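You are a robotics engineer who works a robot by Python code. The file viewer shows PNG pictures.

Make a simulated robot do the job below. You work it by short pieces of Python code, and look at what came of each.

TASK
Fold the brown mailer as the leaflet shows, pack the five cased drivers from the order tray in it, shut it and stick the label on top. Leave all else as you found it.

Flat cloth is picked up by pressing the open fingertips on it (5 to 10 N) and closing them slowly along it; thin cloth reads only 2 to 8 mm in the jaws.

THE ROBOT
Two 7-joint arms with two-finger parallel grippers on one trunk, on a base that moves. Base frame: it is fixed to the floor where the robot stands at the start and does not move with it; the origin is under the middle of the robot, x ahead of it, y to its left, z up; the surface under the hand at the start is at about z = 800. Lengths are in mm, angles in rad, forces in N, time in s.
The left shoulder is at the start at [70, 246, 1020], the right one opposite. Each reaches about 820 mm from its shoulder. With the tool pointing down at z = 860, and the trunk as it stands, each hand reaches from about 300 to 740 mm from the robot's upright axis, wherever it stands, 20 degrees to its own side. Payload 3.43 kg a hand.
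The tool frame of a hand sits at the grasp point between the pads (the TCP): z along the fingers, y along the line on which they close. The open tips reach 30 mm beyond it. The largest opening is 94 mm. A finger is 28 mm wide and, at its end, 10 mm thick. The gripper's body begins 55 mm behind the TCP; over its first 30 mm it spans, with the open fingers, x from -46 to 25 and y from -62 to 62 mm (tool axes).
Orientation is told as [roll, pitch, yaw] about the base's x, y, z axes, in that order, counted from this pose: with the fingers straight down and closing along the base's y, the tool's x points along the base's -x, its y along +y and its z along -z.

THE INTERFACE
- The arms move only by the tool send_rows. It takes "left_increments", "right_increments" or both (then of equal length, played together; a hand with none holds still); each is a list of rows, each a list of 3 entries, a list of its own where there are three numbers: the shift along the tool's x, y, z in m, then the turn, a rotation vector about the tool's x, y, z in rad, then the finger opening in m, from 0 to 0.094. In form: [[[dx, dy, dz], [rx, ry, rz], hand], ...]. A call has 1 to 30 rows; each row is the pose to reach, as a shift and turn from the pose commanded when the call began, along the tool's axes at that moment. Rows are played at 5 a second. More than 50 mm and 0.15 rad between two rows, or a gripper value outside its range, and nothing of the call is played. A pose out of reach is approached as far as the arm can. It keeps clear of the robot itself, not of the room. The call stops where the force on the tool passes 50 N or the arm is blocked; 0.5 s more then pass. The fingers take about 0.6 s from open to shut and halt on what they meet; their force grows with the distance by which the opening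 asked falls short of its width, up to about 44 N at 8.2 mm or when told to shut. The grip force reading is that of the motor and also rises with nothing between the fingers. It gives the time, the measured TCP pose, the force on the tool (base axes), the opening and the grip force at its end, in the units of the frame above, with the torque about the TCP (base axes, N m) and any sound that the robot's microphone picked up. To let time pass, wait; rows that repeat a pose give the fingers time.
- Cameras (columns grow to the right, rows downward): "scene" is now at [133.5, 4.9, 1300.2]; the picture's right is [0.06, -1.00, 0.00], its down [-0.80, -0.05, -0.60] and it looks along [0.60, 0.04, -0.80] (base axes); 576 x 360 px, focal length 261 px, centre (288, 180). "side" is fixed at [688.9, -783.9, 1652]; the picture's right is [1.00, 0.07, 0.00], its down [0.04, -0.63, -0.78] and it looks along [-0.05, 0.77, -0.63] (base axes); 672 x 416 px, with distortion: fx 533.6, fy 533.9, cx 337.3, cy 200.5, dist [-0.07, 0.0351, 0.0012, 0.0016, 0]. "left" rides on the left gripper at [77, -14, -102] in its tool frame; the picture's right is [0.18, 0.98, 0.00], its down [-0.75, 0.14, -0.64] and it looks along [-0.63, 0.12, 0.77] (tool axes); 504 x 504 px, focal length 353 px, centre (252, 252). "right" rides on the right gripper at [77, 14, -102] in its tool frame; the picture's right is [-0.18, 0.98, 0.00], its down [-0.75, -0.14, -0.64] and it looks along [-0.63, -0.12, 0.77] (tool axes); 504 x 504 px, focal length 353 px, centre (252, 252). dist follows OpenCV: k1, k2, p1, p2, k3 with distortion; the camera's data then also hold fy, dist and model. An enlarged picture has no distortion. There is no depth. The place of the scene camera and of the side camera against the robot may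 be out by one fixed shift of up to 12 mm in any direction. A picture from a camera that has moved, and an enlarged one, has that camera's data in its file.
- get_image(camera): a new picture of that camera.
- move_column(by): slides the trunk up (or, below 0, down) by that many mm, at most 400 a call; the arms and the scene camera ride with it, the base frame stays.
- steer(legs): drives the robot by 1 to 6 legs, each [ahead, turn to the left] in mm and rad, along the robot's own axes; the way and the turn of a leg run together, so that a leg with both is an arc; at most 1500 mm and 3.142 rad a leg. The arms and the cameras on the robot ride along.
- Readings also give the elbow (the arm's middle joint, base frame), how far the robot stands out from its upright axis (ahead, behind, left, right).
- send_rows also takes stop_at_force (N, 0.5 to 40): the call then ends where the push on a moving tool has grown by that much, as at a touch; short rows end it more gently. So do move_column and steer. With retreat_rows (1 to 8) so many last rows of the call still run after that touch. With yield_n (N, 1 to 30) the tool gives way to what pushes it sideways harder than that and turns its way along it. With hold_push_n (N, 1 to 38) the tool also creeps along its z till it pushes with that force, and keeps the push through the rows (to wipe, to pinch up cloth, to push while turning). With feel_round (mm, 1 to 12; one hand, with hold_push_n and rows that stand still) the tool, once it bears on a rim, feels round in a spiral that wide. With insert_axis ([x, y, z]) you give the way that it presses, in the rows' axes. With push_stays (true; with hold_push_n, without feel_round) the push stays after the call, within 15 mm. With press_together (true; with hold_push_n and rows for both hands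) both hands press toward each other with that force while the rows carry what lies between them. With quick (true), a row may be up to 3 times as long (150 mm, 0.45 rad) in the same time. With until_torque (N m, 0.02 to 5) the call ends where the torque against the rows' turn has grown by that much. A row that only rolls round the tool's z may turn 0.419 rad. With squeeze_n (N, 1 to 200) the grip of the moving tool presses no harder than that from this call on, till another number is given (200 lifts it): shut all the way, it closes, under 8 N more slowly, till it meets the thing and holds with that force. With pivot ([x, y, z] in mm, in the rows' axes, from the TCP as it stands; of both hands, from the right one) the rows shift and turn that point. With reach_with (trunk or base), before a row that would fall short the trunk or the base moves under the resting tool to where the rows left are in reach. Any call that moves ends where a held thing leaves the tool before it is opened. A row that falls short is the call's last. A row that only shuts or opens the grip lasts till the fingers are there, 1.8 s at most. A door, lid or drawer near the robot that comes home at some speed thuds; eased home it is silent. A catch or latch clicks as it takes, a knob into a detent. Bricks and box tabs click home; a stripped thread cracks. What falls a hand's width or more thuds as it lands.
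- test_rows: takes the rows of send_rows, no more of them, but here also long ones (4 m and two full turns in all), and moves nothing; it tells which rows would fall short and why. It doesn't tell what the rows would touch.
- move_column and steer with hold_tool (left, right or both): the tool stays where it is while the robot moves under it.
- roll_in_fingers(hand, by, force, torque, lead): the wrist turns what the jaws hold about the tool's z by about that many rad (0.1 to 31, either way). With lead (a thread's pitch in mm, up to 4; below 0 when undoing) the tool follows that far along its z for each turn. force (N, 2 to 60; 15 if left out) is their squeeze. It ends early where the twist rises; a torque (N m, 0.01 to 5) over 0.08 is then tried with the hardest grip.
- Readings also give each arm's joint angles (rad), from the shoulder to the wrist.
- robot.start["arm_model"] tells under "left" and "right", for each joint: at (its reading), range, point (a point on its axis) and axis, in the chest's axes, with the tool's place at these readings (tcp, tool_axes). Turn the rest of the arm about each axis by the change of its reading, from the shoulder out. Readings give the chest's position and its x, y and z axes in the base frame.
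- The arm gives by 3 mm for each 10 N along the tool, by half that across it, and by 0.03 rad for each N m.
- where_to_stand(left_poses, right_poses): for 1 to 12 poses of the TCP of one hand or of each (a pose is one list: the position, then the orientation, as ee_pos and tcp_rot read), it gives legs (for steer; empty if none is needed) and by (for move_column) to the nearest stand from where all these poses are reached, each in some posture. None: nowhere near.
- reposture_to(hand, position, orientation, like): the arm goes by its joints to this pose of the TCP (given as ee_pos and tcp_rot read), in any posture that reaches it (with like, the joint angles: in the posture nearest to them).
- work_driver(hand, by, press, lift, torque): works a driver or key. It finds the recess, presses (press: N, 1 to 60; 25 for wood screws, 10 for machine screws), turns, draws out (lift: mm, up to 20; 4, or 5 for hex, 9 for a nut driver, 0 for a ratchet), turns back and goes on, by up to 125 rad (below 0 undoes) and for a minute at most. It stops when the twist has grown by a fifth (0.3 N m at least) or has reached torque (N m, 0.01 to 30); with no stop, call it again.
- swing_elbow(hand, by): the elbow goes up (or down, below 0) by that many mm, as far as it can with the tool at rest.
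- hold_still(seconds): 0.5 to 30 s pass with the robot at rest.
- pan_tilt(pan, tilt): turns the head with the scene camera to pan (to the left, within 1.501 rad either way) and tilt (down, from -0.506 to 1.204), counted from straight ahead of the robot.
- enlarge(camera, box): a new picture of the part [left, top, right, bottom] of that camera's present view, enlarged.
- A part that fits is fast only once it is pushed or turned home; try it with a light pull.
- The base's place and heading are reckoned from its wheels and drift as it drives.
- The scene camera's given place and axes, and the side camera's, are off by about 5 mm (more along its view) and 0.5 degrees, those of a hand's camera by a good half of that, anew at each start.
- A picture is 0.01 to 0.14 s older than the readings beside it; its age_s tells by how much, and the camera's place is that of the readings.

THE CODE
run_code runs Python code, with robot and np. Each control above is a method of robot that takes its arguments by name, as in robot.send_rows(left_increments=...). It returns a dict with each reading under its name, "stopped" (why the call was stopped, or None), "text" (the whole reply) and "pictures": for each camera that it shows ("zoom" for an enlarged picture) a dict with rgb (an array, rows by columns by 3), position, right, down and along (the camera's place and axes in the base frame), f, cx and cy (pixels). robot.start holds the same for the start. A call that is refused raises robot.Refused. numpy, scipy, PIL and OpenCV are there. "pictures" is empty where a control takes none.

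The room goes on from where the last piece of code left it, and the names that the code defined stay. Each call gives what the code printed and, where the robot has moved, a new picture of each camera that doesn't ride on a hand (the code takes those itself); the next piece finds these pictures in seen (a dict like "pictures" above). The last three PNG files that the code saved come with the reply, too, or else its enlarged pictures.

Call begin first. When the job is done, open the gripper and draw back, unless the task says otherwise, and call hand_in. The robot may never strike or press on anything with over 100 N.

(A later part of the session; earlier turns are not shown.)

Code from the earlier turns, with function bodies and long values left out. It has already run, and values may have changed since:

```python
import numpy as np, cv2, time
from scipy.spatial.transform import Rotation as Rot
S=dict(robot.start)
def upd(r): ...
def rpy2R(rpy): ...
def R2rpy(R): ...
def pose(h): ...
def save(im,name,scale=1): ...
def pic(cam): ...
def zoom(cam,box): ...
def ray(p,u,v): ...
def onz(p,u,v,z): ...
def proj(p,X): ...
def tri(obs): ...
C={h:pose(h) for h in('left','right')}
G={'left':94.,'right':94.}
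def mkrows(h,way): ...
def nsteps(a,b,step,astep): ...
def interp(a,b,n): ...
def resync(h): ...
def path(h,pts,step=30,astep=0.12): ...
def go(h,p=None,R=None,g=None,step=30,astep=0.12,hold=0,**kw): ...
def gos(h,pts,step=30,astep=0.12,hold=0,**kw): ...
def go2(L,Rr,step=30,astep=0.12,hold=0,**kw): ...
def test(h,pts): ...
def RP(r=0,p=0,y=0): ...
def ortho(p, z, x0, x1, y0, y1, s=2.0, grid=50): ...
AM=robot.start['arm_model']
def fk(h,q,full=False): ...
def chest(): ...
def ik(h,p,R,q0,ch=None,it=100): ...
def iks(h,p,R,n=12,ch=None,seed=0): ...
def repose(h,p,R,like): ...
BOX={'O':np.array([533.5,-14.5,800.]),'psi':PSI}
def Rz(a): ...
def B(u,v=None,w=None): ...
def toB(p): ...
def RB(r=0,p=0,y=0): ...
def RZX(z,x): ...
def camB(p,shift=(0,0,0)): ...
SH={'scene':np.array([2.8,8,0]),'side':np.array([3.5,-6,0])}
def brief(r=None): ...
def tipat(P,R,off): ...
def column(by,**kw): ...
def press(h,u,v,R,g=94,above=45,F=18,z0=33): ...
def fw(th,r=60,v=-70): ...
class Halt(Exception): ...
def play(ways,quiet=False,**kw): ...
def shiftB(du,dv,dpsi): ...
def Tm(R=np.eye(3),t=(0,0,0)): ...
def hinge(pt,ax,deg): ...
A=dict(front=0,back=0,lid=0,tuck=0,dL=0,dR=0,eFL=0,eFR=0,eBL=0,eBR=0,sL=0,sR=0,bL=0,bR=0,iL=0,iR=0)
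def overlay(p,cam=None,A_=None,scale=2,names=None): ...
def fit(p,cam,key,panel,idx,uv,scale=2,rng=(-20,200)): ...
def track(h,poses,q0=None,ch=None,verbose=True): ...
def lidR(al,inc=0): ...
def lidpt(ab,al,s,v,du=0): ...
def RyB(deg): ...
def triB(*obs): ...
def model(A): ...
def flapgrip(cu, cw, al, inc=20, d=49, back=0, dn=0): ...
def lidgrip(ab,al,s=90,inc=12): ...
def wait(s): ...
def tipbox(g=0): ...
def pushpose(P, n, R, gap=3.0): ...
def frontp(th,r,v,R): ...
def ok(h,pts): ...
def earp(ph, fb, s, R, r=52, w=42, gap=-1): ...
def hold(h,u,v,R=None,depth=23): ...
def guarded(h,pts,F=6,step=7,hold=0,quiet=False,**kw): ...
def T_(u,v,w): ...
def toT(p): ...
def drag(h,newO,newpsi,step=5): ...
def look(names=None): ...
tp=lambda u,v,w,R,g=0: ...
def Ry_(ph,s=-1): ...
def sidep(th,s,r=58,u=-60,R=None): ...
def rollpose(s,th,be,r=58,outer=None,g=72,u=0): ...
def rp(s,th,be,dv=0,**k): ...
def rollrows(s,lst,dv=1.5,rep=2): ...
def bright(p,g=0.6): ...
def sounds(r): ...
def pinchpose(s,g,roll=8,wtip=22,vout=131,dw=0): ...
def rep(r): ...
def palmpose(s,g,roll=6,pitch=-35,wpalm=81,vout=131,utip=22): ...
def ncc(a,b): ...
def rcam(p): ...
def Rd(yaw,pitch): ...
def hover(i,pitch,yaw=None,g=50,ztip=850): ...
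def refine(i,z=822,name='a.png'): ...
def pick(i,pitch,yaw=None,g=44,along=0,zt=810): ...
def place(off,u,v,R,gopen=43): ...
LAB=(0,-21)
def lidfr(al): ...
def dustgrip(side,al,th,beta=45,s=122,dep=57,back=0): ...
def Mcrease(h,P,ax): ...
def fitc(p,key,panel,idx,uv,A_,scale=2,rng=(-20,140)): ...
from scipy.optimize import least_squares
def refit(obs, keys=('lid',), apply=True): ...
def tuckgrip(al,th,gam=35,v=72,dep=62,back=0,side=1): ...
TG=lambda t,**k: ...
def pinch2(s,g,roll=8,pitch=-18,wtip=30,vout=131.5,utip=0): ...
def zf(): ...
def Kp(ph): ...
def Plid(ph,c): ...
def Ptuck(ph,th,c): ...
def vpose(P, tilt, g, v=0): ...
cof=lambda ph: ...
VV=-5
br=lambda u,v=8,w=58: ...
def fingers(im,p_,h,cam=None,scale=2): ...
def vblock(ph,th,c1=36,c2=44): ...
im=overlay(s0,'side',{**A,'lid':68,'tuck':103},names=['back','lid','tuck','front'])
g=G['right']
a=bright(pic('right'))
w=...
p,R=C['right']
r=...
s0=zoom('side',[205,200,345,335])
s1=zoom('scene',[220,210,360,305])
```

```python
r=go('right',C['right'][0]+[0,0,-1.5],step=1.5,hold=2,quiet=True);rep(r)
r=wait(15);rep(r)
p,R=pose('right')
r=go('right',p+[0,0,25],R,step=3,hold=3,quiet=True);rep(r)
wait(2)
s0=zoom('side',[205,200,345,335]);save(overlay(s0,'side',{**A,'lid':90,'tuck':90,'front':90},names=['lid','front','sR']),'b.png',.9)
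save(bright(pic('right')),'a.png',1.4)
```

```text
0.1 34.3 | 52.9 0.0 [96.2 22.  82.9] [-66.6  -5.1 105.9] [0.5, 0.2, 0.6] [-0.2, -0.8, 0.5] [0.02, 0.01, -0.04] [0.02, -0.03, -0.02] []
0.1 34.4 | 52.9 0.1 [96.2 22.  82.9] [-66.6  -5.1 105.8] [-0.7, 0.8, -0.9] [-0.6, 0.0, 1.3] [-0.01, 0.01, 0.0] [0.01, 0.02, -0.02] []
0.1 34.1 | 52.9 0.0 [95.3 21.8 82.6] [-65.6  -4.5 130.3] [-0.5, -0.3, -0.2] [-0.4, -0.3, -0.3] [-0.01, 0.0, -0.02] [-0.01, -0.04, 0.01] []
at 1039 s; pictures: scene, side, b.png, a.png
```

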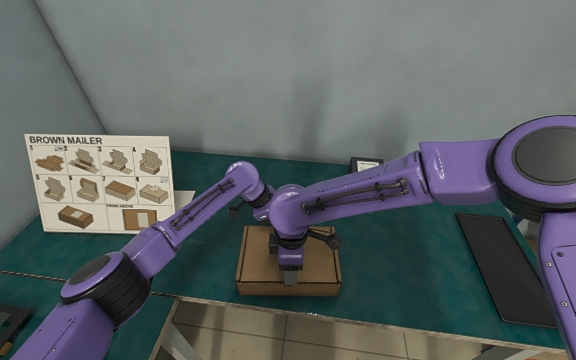

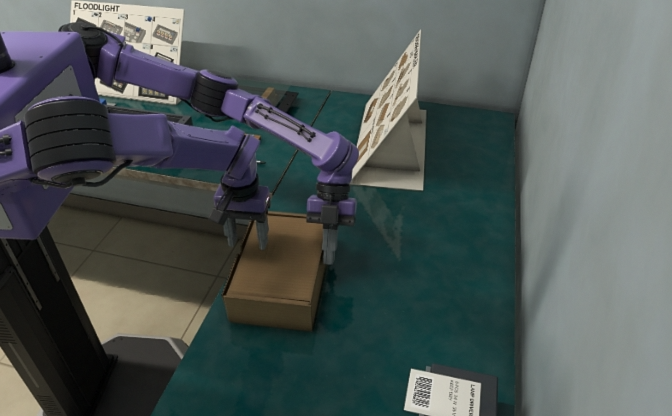

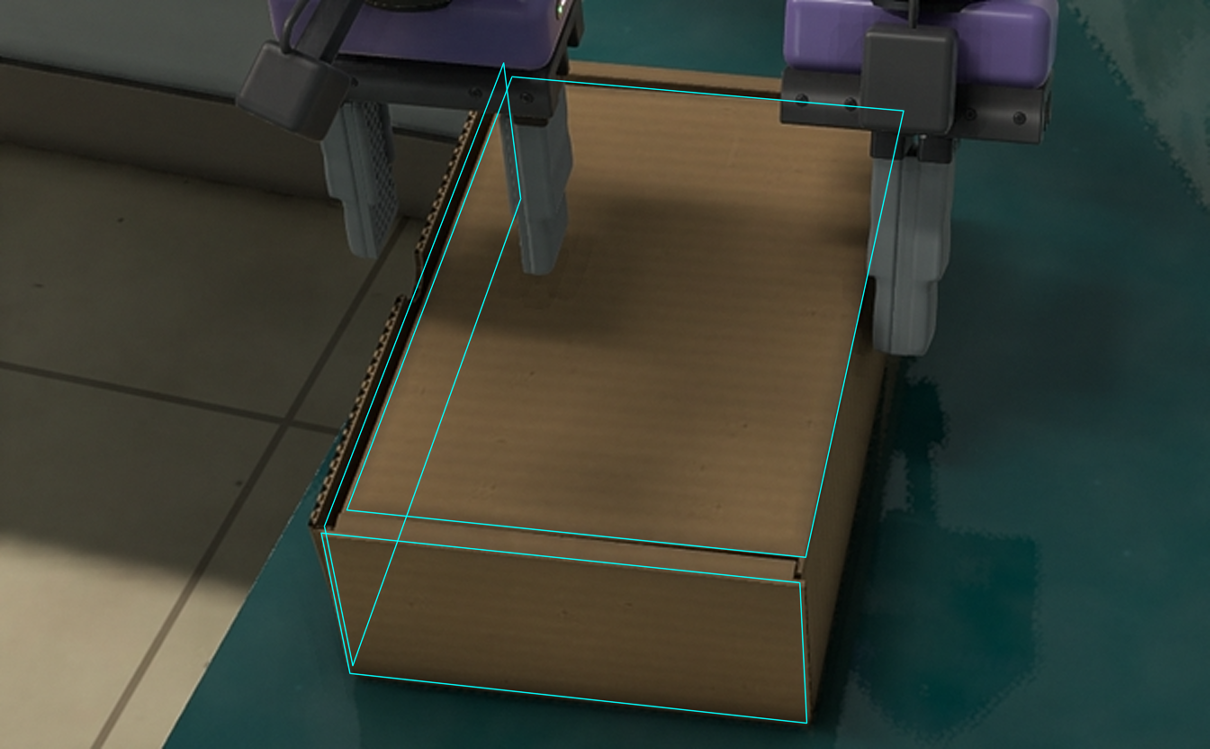

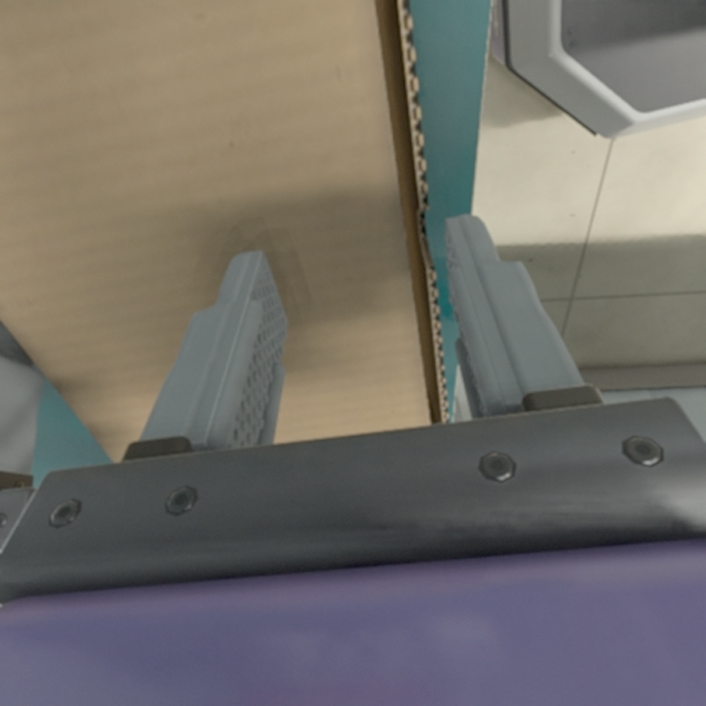

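```python
Rv=RB(0,0,90)
pts=[(B(-112,24,135),Rv,0),(B(-112,24,91),)]
ok('right',pts);gos('right',pts,step=12,quiet=True,hold=1)
r=go('right',B(-91,24,91),step=2,stop_at_force=4,hold=2);rep(r)
r=wait(3);rep(r)
s0=zoom('side',[205,200,345,335]);save(overlay(s0,'side',{**A,'lid':90,'tuck':90,'front':90},names=['lid','front','sR']),'b.png',.9)
```

```text
L box=[95.5 22.  82.8] rpyB=[  0.1 -29.7 -89.7] F=[ 1.2 -0.4  0. ] w=0.1 gf=34.0
R box=[-93.1  25.1  91.2] rpyB=[ 0.1  0.1 89.9] F=[-0.2  0.2  0.5] w=0.1 gf=33.7
  >> stops so far: 1, the hardest at 52 N
  >> stopped in row 12 (right hand): the force on the tool changed by as much as was asked; the commanded pose now lies on the row's line, as far along as the tool got
0.1 34.0 | 0.1 33.7 [95.5 22.  82.8] [-93.1  25.1  91.2] [1.2, -0.5, 0.0] [-0.2, 0.2, 0.5] [0.0, -0.01, -0.02] [-0.03, -0.01, -0.03] []
0.1 33.8 | 0.1 34.2 [95.5 22.  82.7] [-93.2  25.   91. ] [1.8, -0.1, -0.1] [-0.5, 0.4, -0.2] [0.01, 0.03, -0.04] [-0.03, 0.01, 0.0] []
at 1047 s; pictures: scene, side, b.png
```

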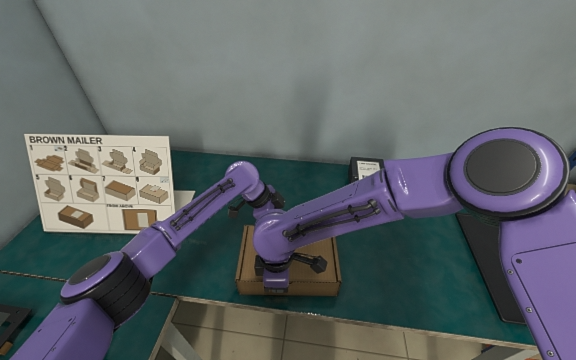

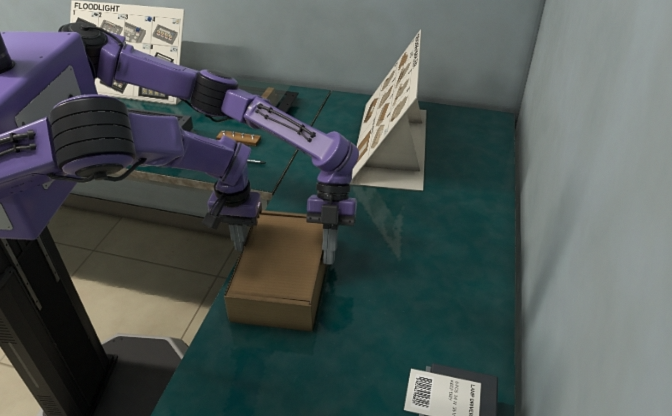

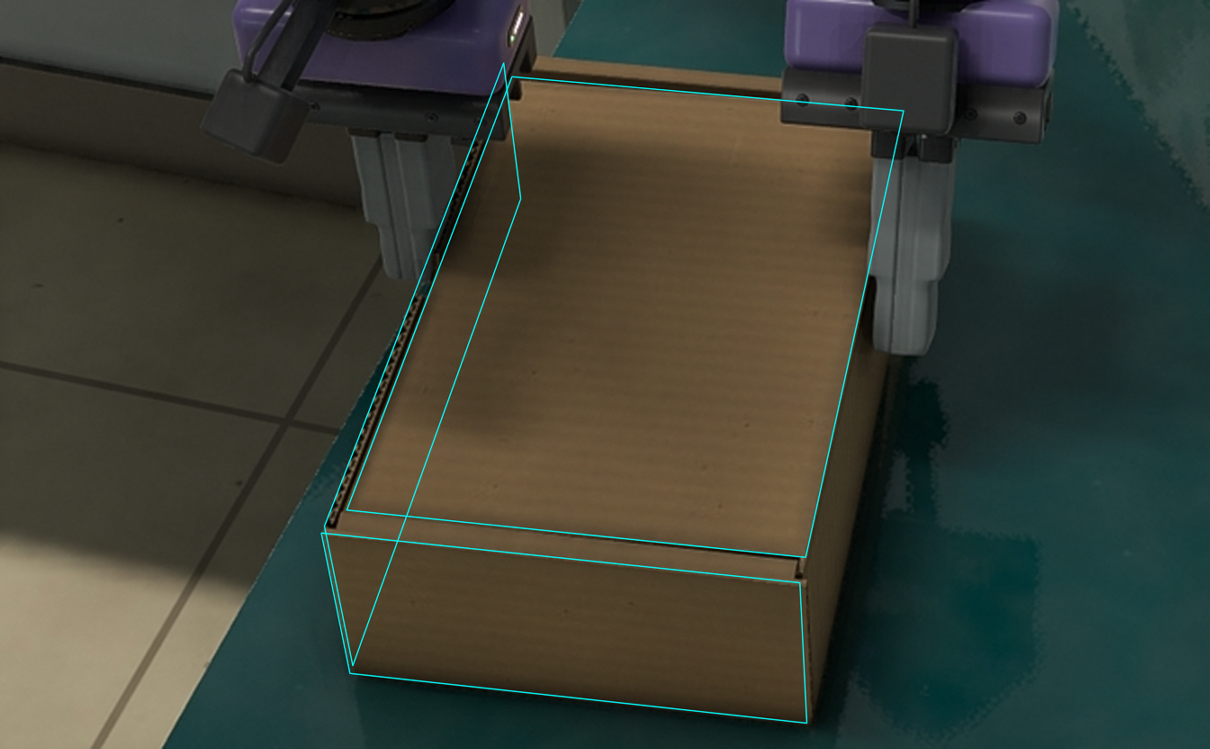

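```python
gos('right',[(B(-108,24,93),),(B(-112,24,150),)],step=8,quiet=True)
gos('left',[br(108,8,58),br(112,20,125),br(100,150,150),(B(0,240,200),RB(0,0,-45),0)],step=15,quiet=True)
pts=[(B(-100,-100,190),RB(0,0,45),40),(B(-60,-330,220),RB(0,0,0),40)];ok('right',pts);gos('right',pts,quiet=True)
A.update(lid=91,tuck=88,front=89.5)
s0=zoom('side',[205,200,345,335]);save(overlay(s0,'side',names=['lid','front','sR']),'a.png',.9)
s1=zoom('scene',[220,210,360,305]);save(overlay(s1,'scene',names=['lid','front']),'b.png',1)
d0=zoom('side',[390,350,510,416]);d1=zoom('scene',[335,145,405,200])
save(np.vstack([d0['rgb'],cv2.resize(d1['rgb'],(672,420))]),'c.png',1.5)
```

```text
at 1058 s; pictures: scene, side, a.png, b.png, c.png
```

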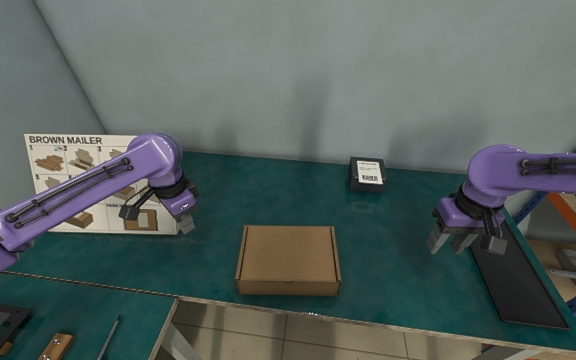

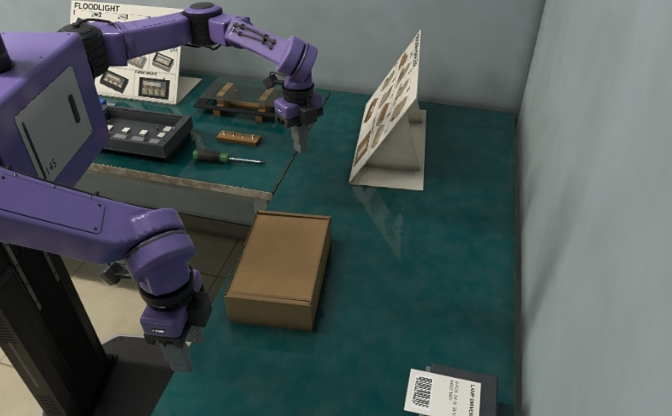

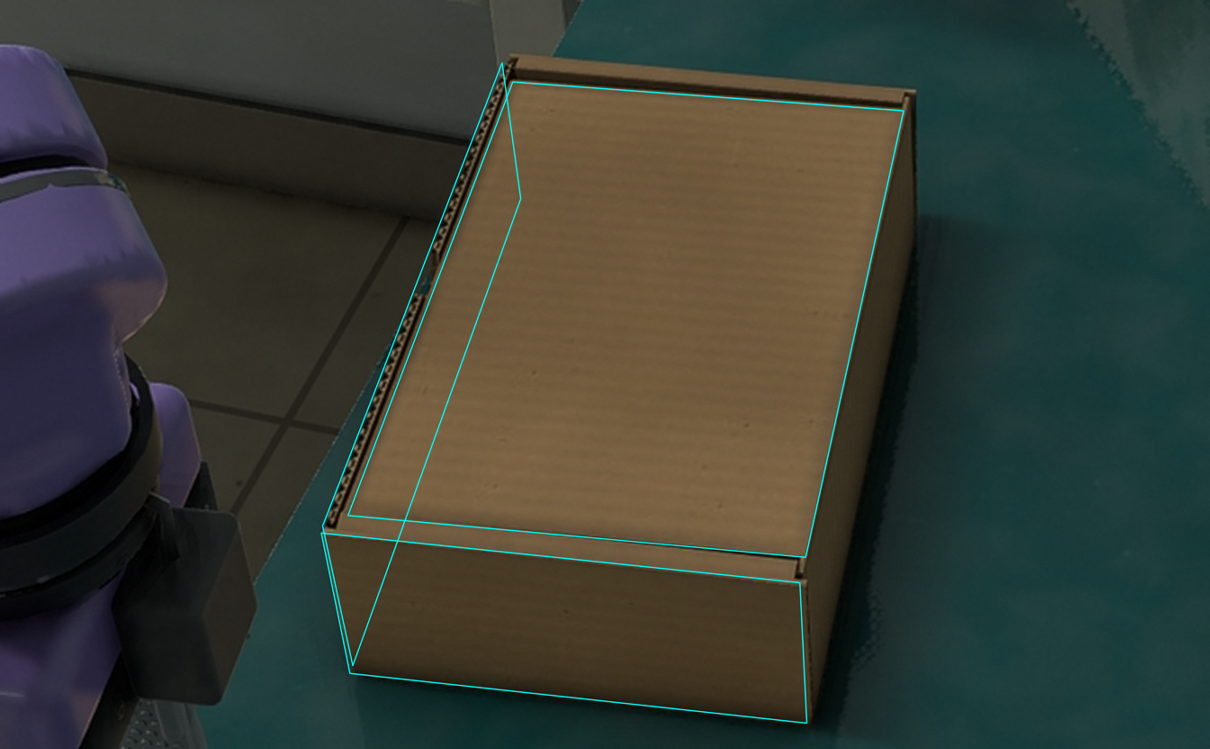

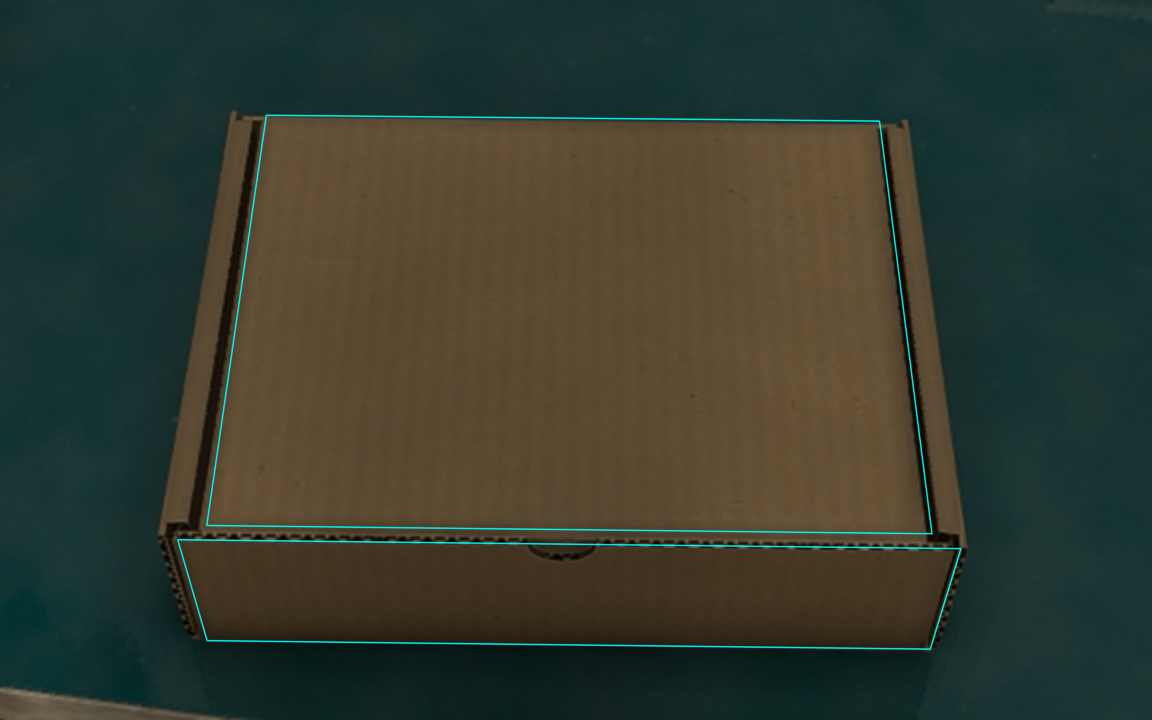

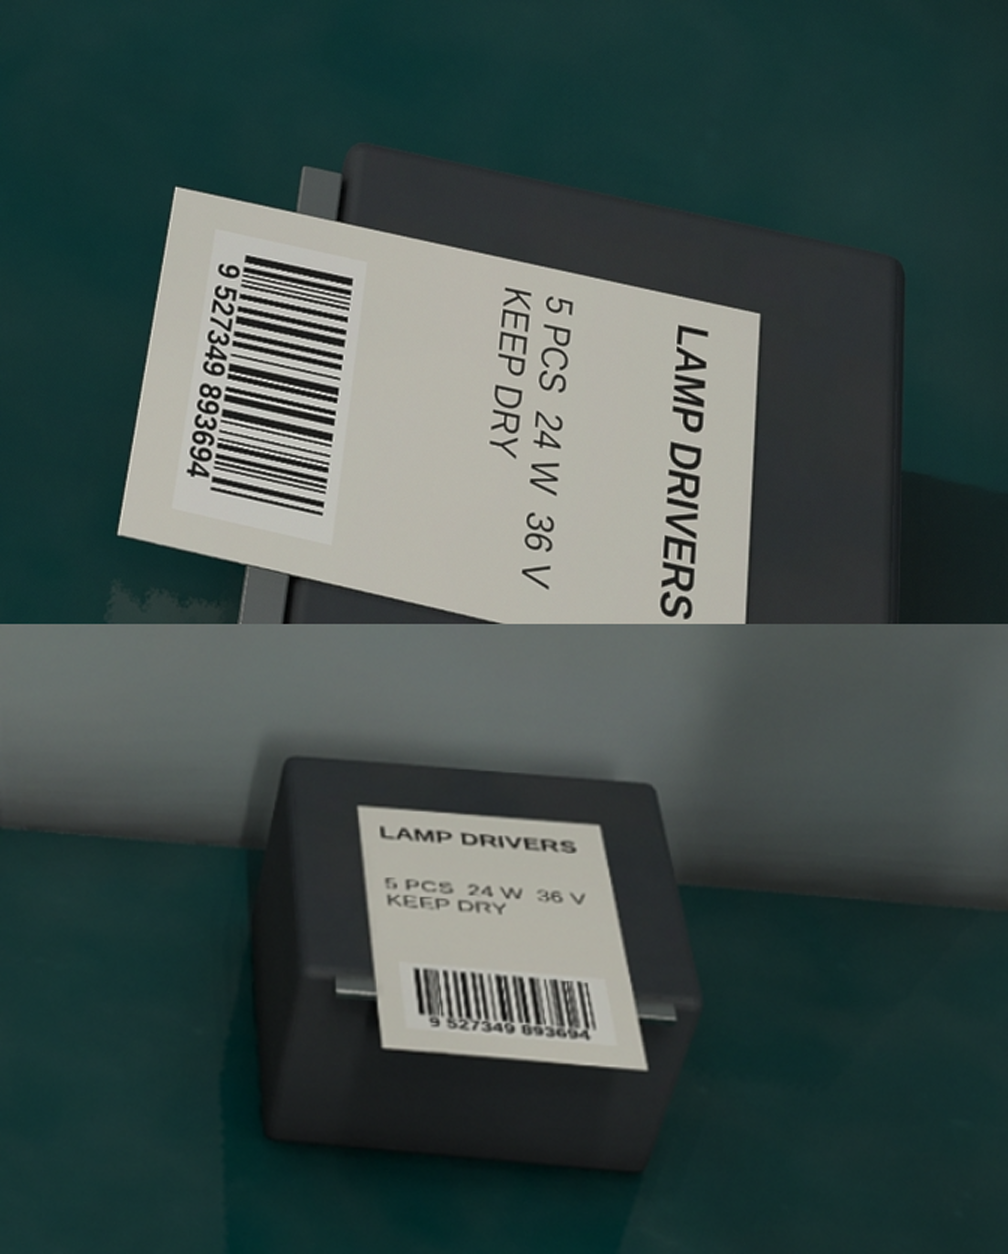

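```python
LP={}
for n,a,b in(('NL',(176,187),(381,424)),('NR',(118,534),(648,446)),('FL',(760,314),(358,182)),('bar',(303,167),(336,367))):
    X=triB((d0,'side',*a,1.5),(d1,'scene',*b,1.75));LP[n]=B(X);print(n,LP[n])
e1=LP['FL']-LP['NL'];e2=LP['NL']-LP['NR'];print(np.linalg.norm(e1),np.linalg.norm(e2),np.degrees(np.arctan2(e1[1],e1[0])),np.degrees(np.arctan2(-e2[0],e2[1])),(LP['bar']-LP['NL'])@e1/np.linalg.norm(e1))
print(S['chest position'],S['right_joint angles'],S['left_joint angles'])
```

```text
[ 272.9 -235.6   72.7] [0.5 0.5]
NL [ 782.1 -271.   872.7]
[ 263.8 -312.4   73.1] [0.5 0.5]
NR [ 768.4 -347.   873.1]
[ 387.3 -249.6   73. ] [0.6 0.6]
FL [ 895.5 -291.9  873. ]
[ 298.5 -227.1   72. ] [0.4 0.4]
bar [ 808.2 -263.9  872. ]
115.29793461198032 77.25379829785152 -10.4577762669297 -10.259066137229732 24.349644855634164
[-0.1, -0.1, 1186.1] [2.798, 0.696, 0.054, 2.0, -0.553, -1.117, 0.74] [1.503, 0.84, 1.667, 1.648, -0.958, -1.976, 0.602]
at 1058 s; pictures: none, as the robot has not moved
```

```python
LO=(LP['NL']+LP['NR'])/2;LO[2]=873;Lpsi=np.radians(-10.35)
GAM=25
gm=np.radians(GAM)
# tool pose in the label's frame (origin: middle of near edge, x along label)
Rtl=RZX([np.cos(gm),np.sin(gm),0],[np.sin(gm),-np.cos(gm),0]);Rtl=Rz(-BOX['psi'])@Rtl
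print(Rtl.round(2))
ttl=np.array([13,0,0])-Rtl[:,2]*30
def labpose(O,Rl,back=0): return np.array(O)+Rl@(ttl-np.array([back,0,0])),Rl@Rtl
def pickL(back=0,dz=0): return labpose(LO+[0,0,dz],Rz(Lpsi),back)
def placeL(tilt,dw=0,du=0,dv=0):
    Rl=Rz(BOX['psi'])@Rot.from_rotvec([0,np.radians(tilt),0]).as_matrix()
    far=B(LAB[0]+57.5+du,LAB[1]+dv,78.5+dw)
    return labpose(far-Rl@np.array([115.3,0,0]),Rl)
way=[(np.array([560,-370,1000]),RB(0,0,80),30),(np.array([640,-340,960]),Rz(np.radians(18))@RZX([np.sin(.9),0,-np.cos(.9)],[0,-1,0])),pickL(70,30),pickL(35),pickL(),pickL(10,10),pickL(100,60),placeL(7.5,60),placeL(7.5)]
test('right',way)
track('right',[w[:2] for w in way]);
```

```text
[[ 0.4  0.   0.9]
 [-0.9  0.   0.4]
 [ 0.  -1.   0. ]]
every row is in reach
[2.13, 0.9, 0.77, 1.46, -0.73, -1.53, -0.52] err 0.0 0.0 marg 0.83 elbow [ 247.4 -459.9 1273.2] wrist [ 560.1 -370.  1190. ]
[1.71, 1.18, 1.1, 1.7, -1.98, -0.45, -0.79] err 0.0 0.0 marg 0.82 elbow [ 206.2 -503.4 1191.6] wrist [ 495.9 -377.2 1078.2]
[1.11, 0.91, 1.4, 1.31, -1.53, 0.72, -2.08] err 0.0 0.0 marg 0.92 elbow [ 247.7 -456.3 1091.4] wrist [ 506.3 -354.3  903. ]
[1.27, 0.67, 0.99, 1.0, -1.49, 0.89, -1.85] err 0.0 0.0 marg 0.96 elbow [ 297.2 -406.1 1099.6] wrist [ 540.8 -360.6  873. ]
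[1.3, 0.47, 0.73, 0.7, -1.41, 0.92, -1.62] err 0.0 0.0 marg 0.67 elbow [ 321.6 -358.6 1093. ] wrist [ 575.2 -366.9  873.1]
[1.4, 0.49, 0.6, 0.85, -1.3, 0.99, -1.7] err 0.0 0.0 marg 0.82 elbow [ 325.5 -367.4 1118. ] wrist [ 565.3 -365.1  883. ]
[1.81, 0.64, 0.33, 1.54, -1.18, 1.25, -2.06] err 0.0 0.0 marg 0.94 elbow [ 307.  -412.5 1215.6] wrist [ 476.8 -349.   933. ]
[2.05, -0.09, 0.4, 2.27, -0.71, 1.98, -2.49] err 0.0 0.0 marg 0.24 elbow [ 336.8 -208.4 1295.5] wrist [ 276.  -118.1  977.9]
[1.82, -0.09, 0.36, 2.11, -0.84, 2.05, -2.56] err 0.0 0.0 marg 0.31 elbow [ 354.9 -209.4 1231.2] wrist [ 276.  -118.1  917.9]
at 1058 s; pictures: scene, side
```

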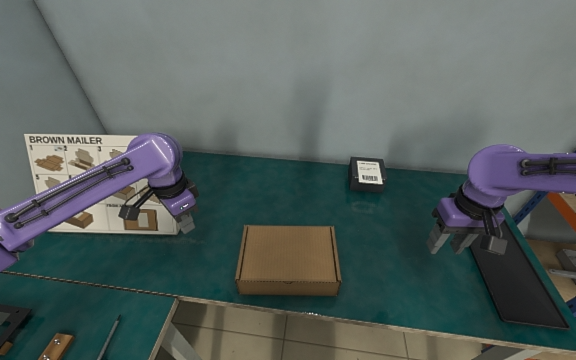

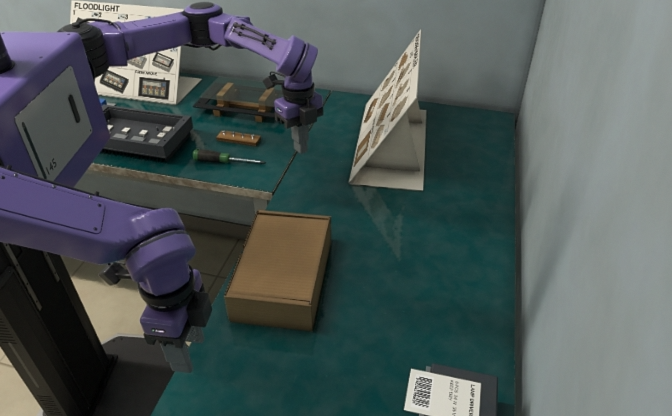

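```python
gos('right',way[:2]+[pickL(70,35)+(24,)],step=22,astep=.1,hold=2)
print(S['right_joint angles'],S['right_elbow'])
s0=zoom('side',[130,230,520,416]);save(s0,'a.png',2)
save(bright(pic('right')),'b.png',1.5)
```

```text
!! short right [-8.5 -6.7 10.7] 0.15923627245053254
L box=[ -1.2 240.8 200.1] rpyB=[ -0.2  -0.2 -45.1] F=[-0.7  0.5  0.3] w=0.1 gf=34.2
R box=[ 175.2 -283.7  118.7] rpyB=[-80.9  -0.1 108.8] F=[0.5 0.1 0.1] w=24.1 gf=0.1
  >> right hand out of reach, approached as far as the arm can: row 1 (row 1: joint 3, 5 at its end (1 is at the shoulder); short by 5.0 mm and 0.052 rad)
  >> stops so far: 1, the hardest at 52 N
Traceback (most recent call last):
  File "code148", line 1, in <module>
    gos('right',way[:2]+[pickL(70,35)+(24,)],step=22,astep=.1,hold=2)
    ~~~^^^^^^^^^^^^^^^^^^^^^^^^^^^^^^^^^^^^^^^^^^^^^^^^^^^^^^^^^^^^^^
  File "code3", line 56, in gos
    return play({h:w},**kw)
  File "code15", line 22, in play
    if bad: brief(r); raise Halt()
                      ^^^^^^^^^^^^
Halt
at 1067 s; pictures: scene, side
```

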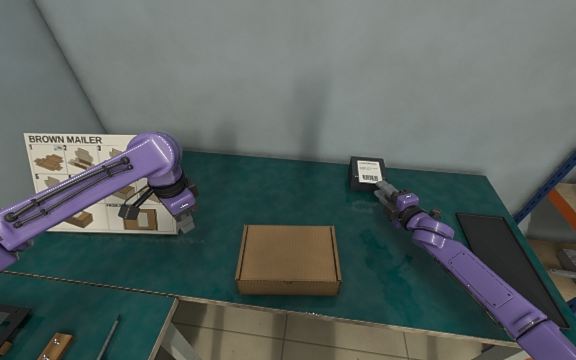

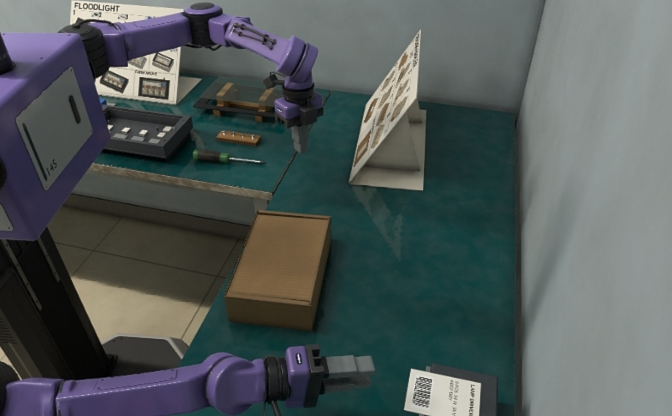

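```python
print(S['right_joint angles'],S['right_elbow'],np.round(AM['right']['range'],2).tolist())
p,R=pose('right')
pts=[(p+[-40,0,90],Rz(np.radians(15))@RZX([np.sin(1.1),0,-np.cos(1.1)],[0,-1,0]))]
test('right',pts)
for o in iks('right',*pickL(70,110),n=20): print(np.round(o[0],2),round(o[1],2),o[2][3])
```

```text
[0.417, 0.803, 2.552, 1.466, -2.876, -0.089, -0.894] [177.9, -445.4, 1001.1] [[-1.15, 2.97], [-0.4, 2.57], [-2.57, 2.57], [0.03, 2.51], [-2.86, 2.86], [-2.86, 2.86], [-3.0, 3.0]]
every row is in reach
[ 1.9  0.8  0.5  1.5 -1.2  1.  -2. ] 0.96 [ 285.1 -438.8 1221.1]
[ 1.2  1.1  1.4  1.5  2.1 -0.6  1.2] 0.71 [ 230.1 -481.8 1125. ]
[ 2.   0.2 -0.1  1.5 -0.9  1.4 -1.8] 0.64 [ 339.2 -315.6 1271.7]
[ 0.5 -0.3 -2.5  1.5 -2.  -1.1 -2.6] 0.08 [ 226.9 -171.1  950.3]
[ 1.8 -0.2 -0.6  1.5 -2.8 -1.6  2.7] 0.03 [ 352.4 -193.3 1234.3]
at 1067 s; pictures: scene, side
```

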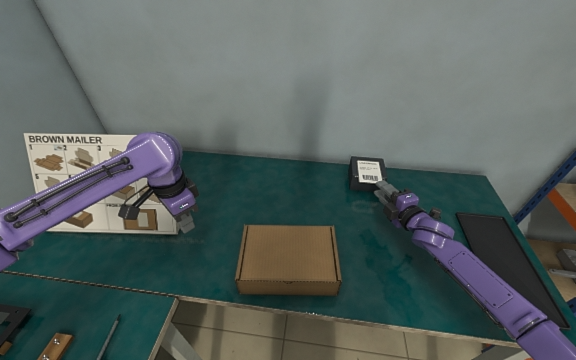

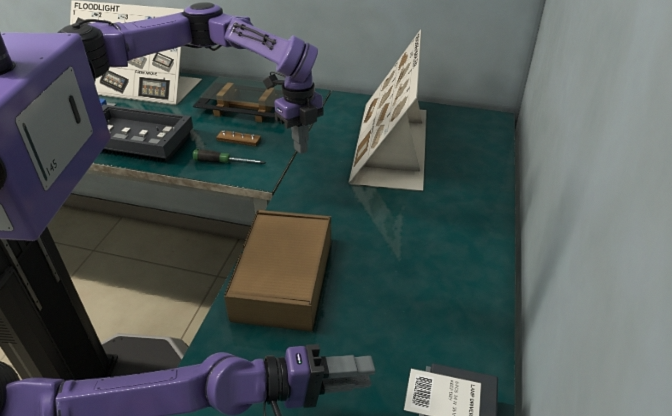

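```python
gos('right',pts,step=20,astep=.08,quiet=True)
print(S['right_joint angles'],S['right_elbow'])
repose('right',*pickL(95,130),[1.7,0.85,0.7,1.5,-1.3,0.9,-2.0])
pts=[pickL(70,30)+(24,)];ok('right',pts+[pickL(35),pickL()])
gos('right',pts,step=15,hold=2)
print(S['right_joint angles'],S['right_elbow'])
s0=zoom('side',[130,230,520,416]);save(s0,'a.png',2)
save(bright(pic('right')),'b.png',1.5)
```

```text
[0.778, 1.173, 2.244, 1.838, -2.293, -0.675, -0.698] [177.2, -502.9, 1102.3]
L box=[ -1.4 240.9 200.3] rpyB=[ -0.2  -0.2 -45.1] F=[-0.5 -0.7 -0.3] w=0.1 gf=33.6
R box=[ 158.  -274.3  203.2] rpyB=[-89.9  -0.1 108.2] F=[ 1.   0.5 -0.7] w=24.1 gf=0.1
  >> stops so far: 1, the hardest at 52 N
[1.869, 0.946, 0.628, 1.677, -1.173, 0.897, -2.178]
L box=[ -1.4 240.7 200.3] rpyB=[ -0.2  -0.2 -45.1] F=[ 1.   0.6 -0.5] w=0.1 gf=34.2
R box=[ 183.7 -274.8  101.8] rpyB=[-89.9  -0.2 108.3] F=[ 0.3  0.2 -0.9] w=24.1 gf=0.0
  >> stops so far: 1, the hardest at 52 N
[1.543, 0.721, 0.663, 1.309, -1.306, 1.058, -2.009] [300.2, -425.7, 1157.6]
at 1073 s; pictures: scene, side, a.png, b.png
```

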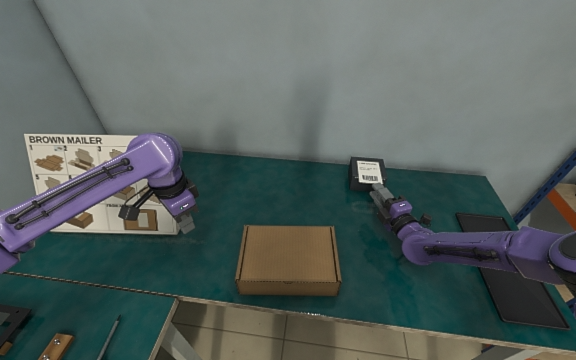

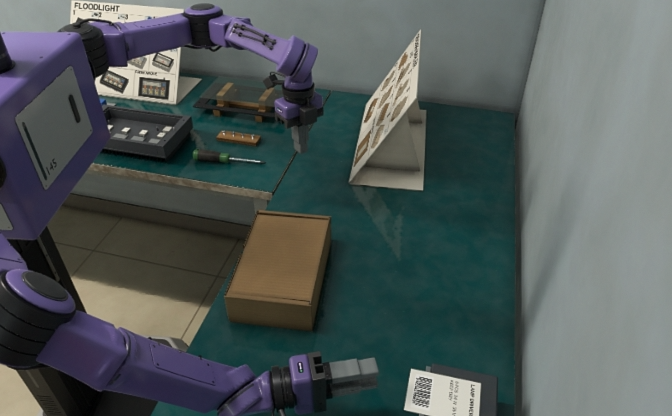

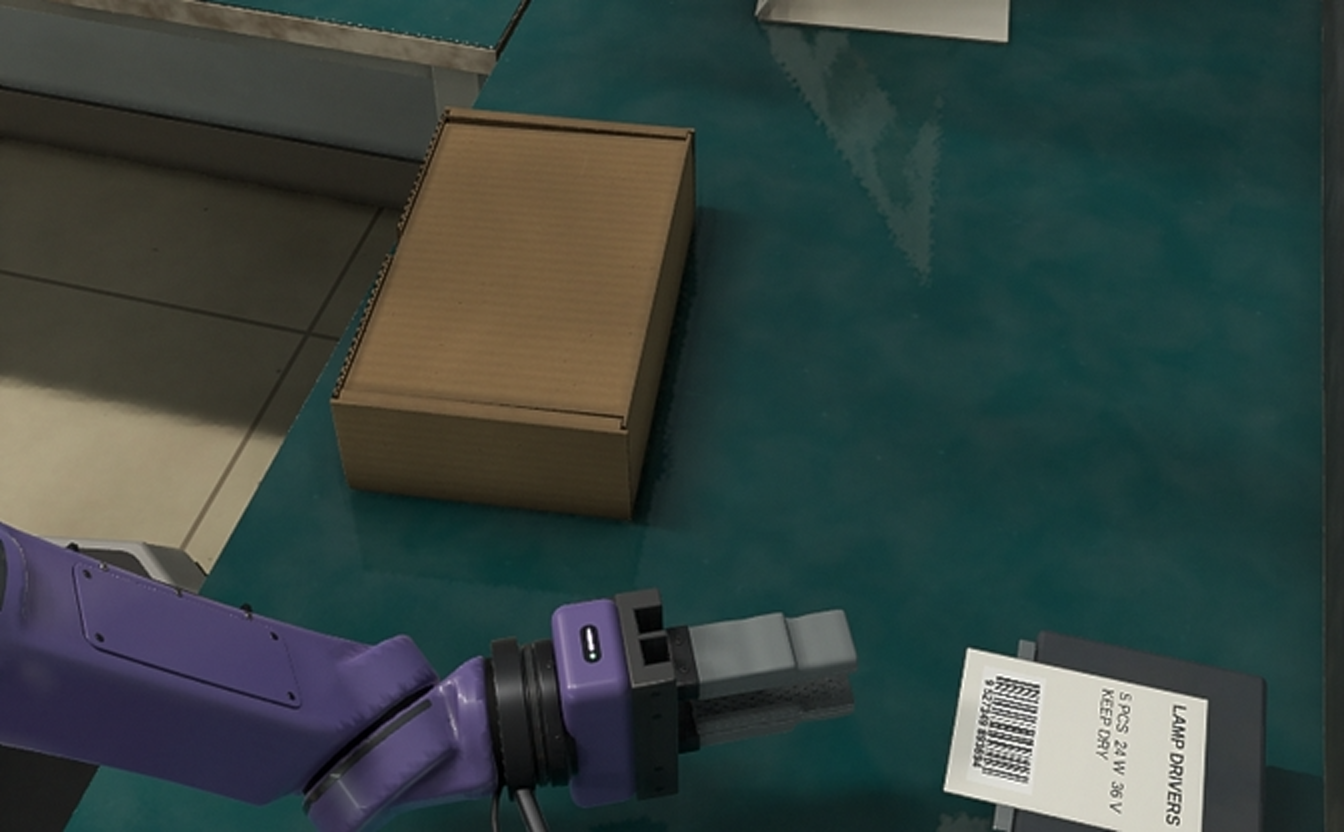

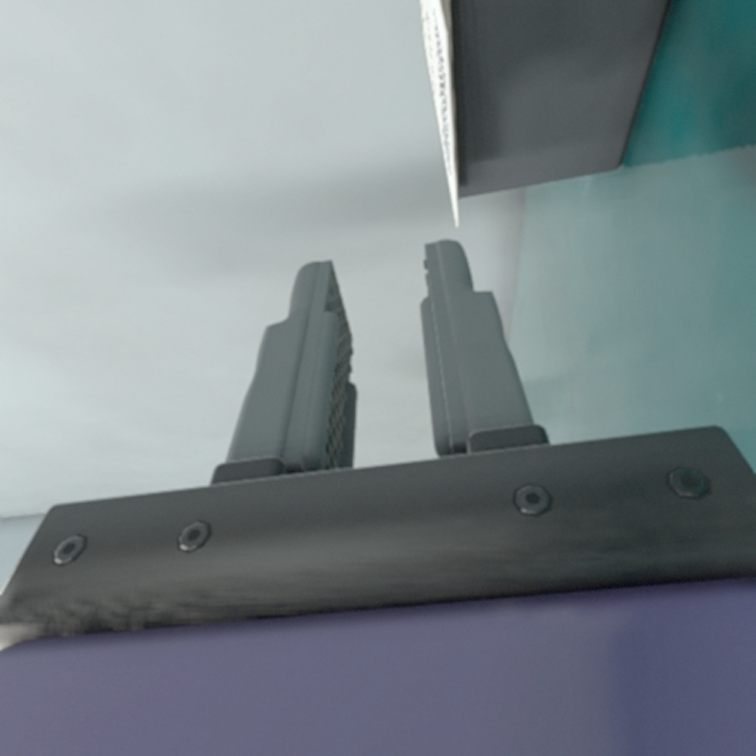

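```python
guarded('right',[pickL(50,10),pickL(45,0),pickL(30,0)],F=3,step=6,hold=3)
print(S['right_joint angles'],C['right'][0]-pose('right')[0])
pr=rcam(pic('right'));im=cv2.resize(bright(pr),None,fx=2,fy=2)
def labpts(O,Rl): return np.array([np.array(O)+Rl@x for x in([0,38.6,0],[115.3,38.6,0],[115.3,-38.6,0],[0,-38.6,0])])
def drawlab(im,q,pts,scale=2):
    cv2.polylines(im,[np.round((proj(q,np.array([toB(x) for x in pts]))*scale-.5)*8).astype(np.int32)],True,(0,255,0),1,cv2.LINE_AA,3);return im
drawlab(im,camB(pr),labpts(LO,Rz(Lpsi)));fingers(im,pr,'right');save(im,'b.png',1)
s0=zoom('side',[330,340,490,416]);im=cv2.resize(s0['rgb'],None,fx=2,fy=2);drawlab(im,camB(s0,SH['side']),labpts(LO,Rz(Lpsi)));fingers(im,s0,'right','side');save(im,'a.png',1)
```

```text
L box=[ -1.6 240.8 200.3] rpyB=[ -0.2  -0.2 -45.1] F=[0.  0.  0.2] w=0.1 gf=33.6
R box=[ 223.8 -280.3   73.6] rpyB=[-89.8  -0.2 108.3] F=[-0.1  0.2 -1.1] w=24.1 gf=0.1
  >> stops so far: 1, the hardest at 52 N
[1.398, 0.546, 0.656, 0.956, -1.326, 1.023, -1.792] [-0.9 -1.  -0.6]
at 1076 s; pictures: scene, side, b.png, a.png
```

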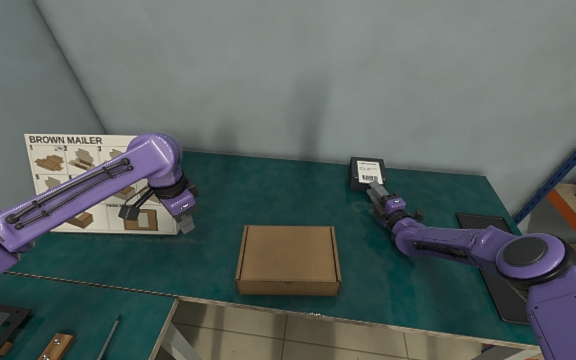

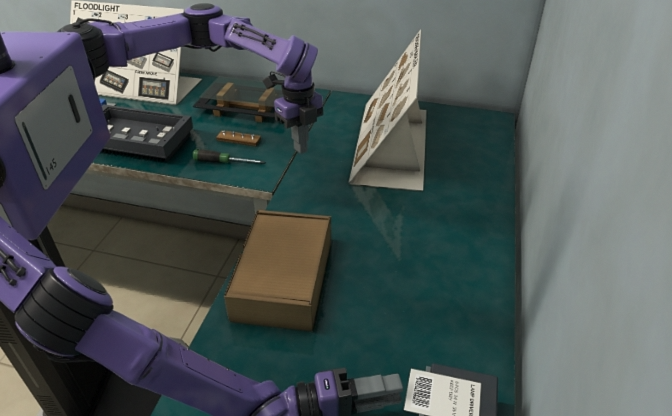

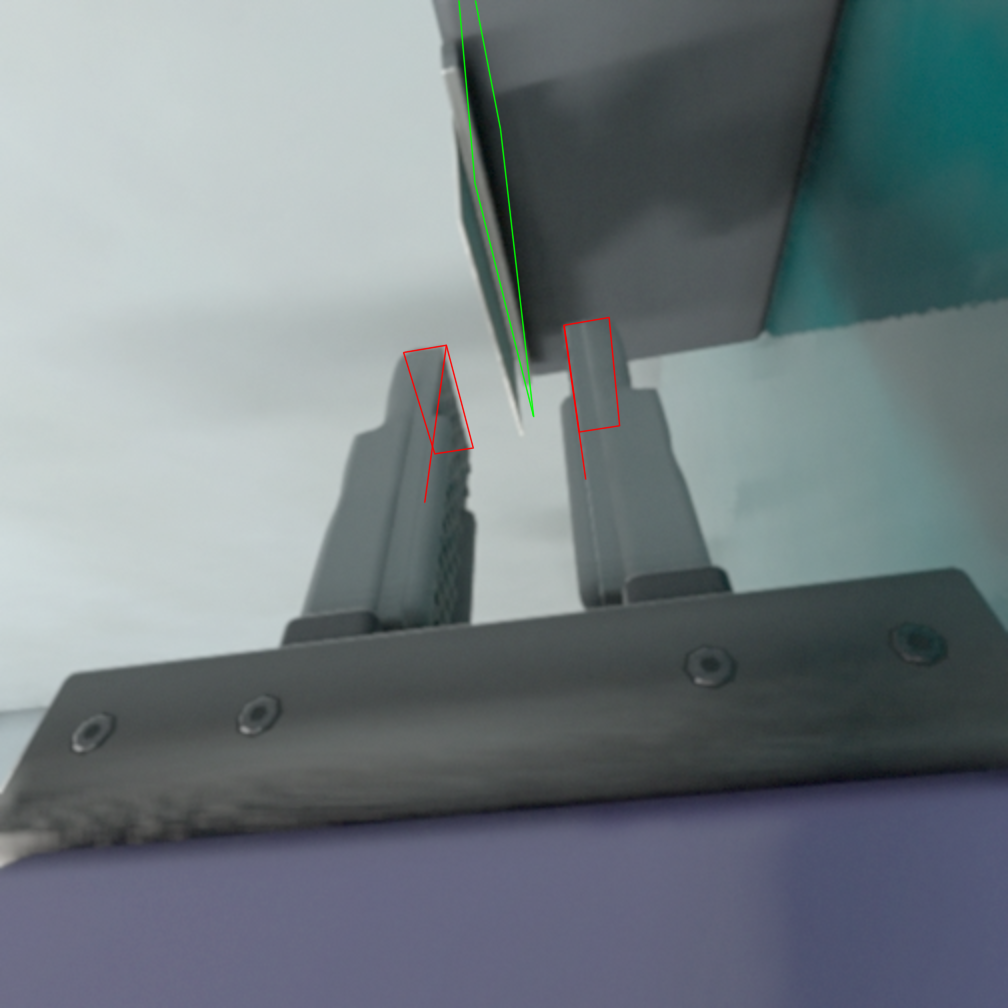

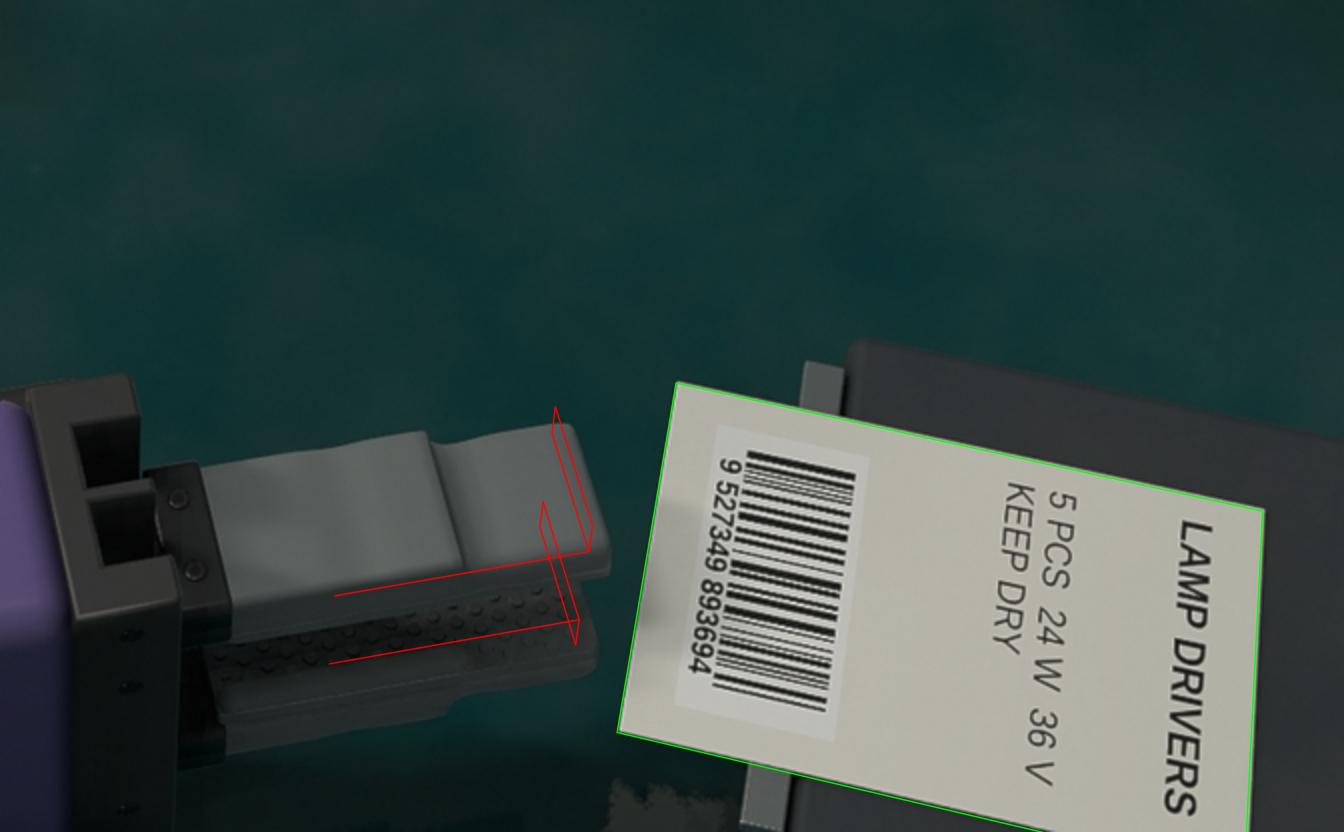

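```python
q0=camB(s0,SH['side']);qr=camB(pr);Lp=labpts(LO,Rz(Lpsi))
def res(d):
    P=np.array([toB(x+d) for x in Lp]);P0=np.array([toB(x) for x in Lp])
    a=(proj(q0,P[[0]])-proj(q0,P0[[0]]))[0]*2-[-19,-22]
    b=proj(qr,P[[0,3]])*2-np.array([[521,434],[462,218]])
    return np.r_[a,b.ravel()*[1,.5,1,.5]]
r_=least_squares(res,np.zeros(3));print(r_.x,r_.fun)
LO=LO+r_.x
guarded('right',[pickL(25,0),pickL(0,0)],F=2.5,step=4,hold=3)
print(C['right'][0]-pose('right')[0])
pr=rcam(pic('right'));im=cv2.resize(bright(pr),None,fx=2,fy=2)
drawlab(im,camB(pr),labpts(LO,Rz(Lpsi)));fingers(im,pr,'right');save(im,'b.png',1)
s0=zoom('side',[350,350,490,416]);save(s0,'a.png',2)
```

```text
[-4.   2.8  3.3] [-0.1 -0.8  3.1  1.1 -1.7 -1.7]
L box=[ -1.6 240.9 200.3] rpyB=[ -0.2  -0.2 -45.1] F=[-0.5 -0.1  0. ] w=0.1 gf=34.0
R box=[ 250.2 -281.9   76.3] rpyB=[-89.8  -0.2 108.3] F=[ 0.7 -0.3 -0.1] w=24.1 gf=0.1
  >> stops so far: 1, the hardest at 52 N
[-1.6 -0.4  0. ]
at 1079 s; pictures: scene, side, b.png, a.png
```

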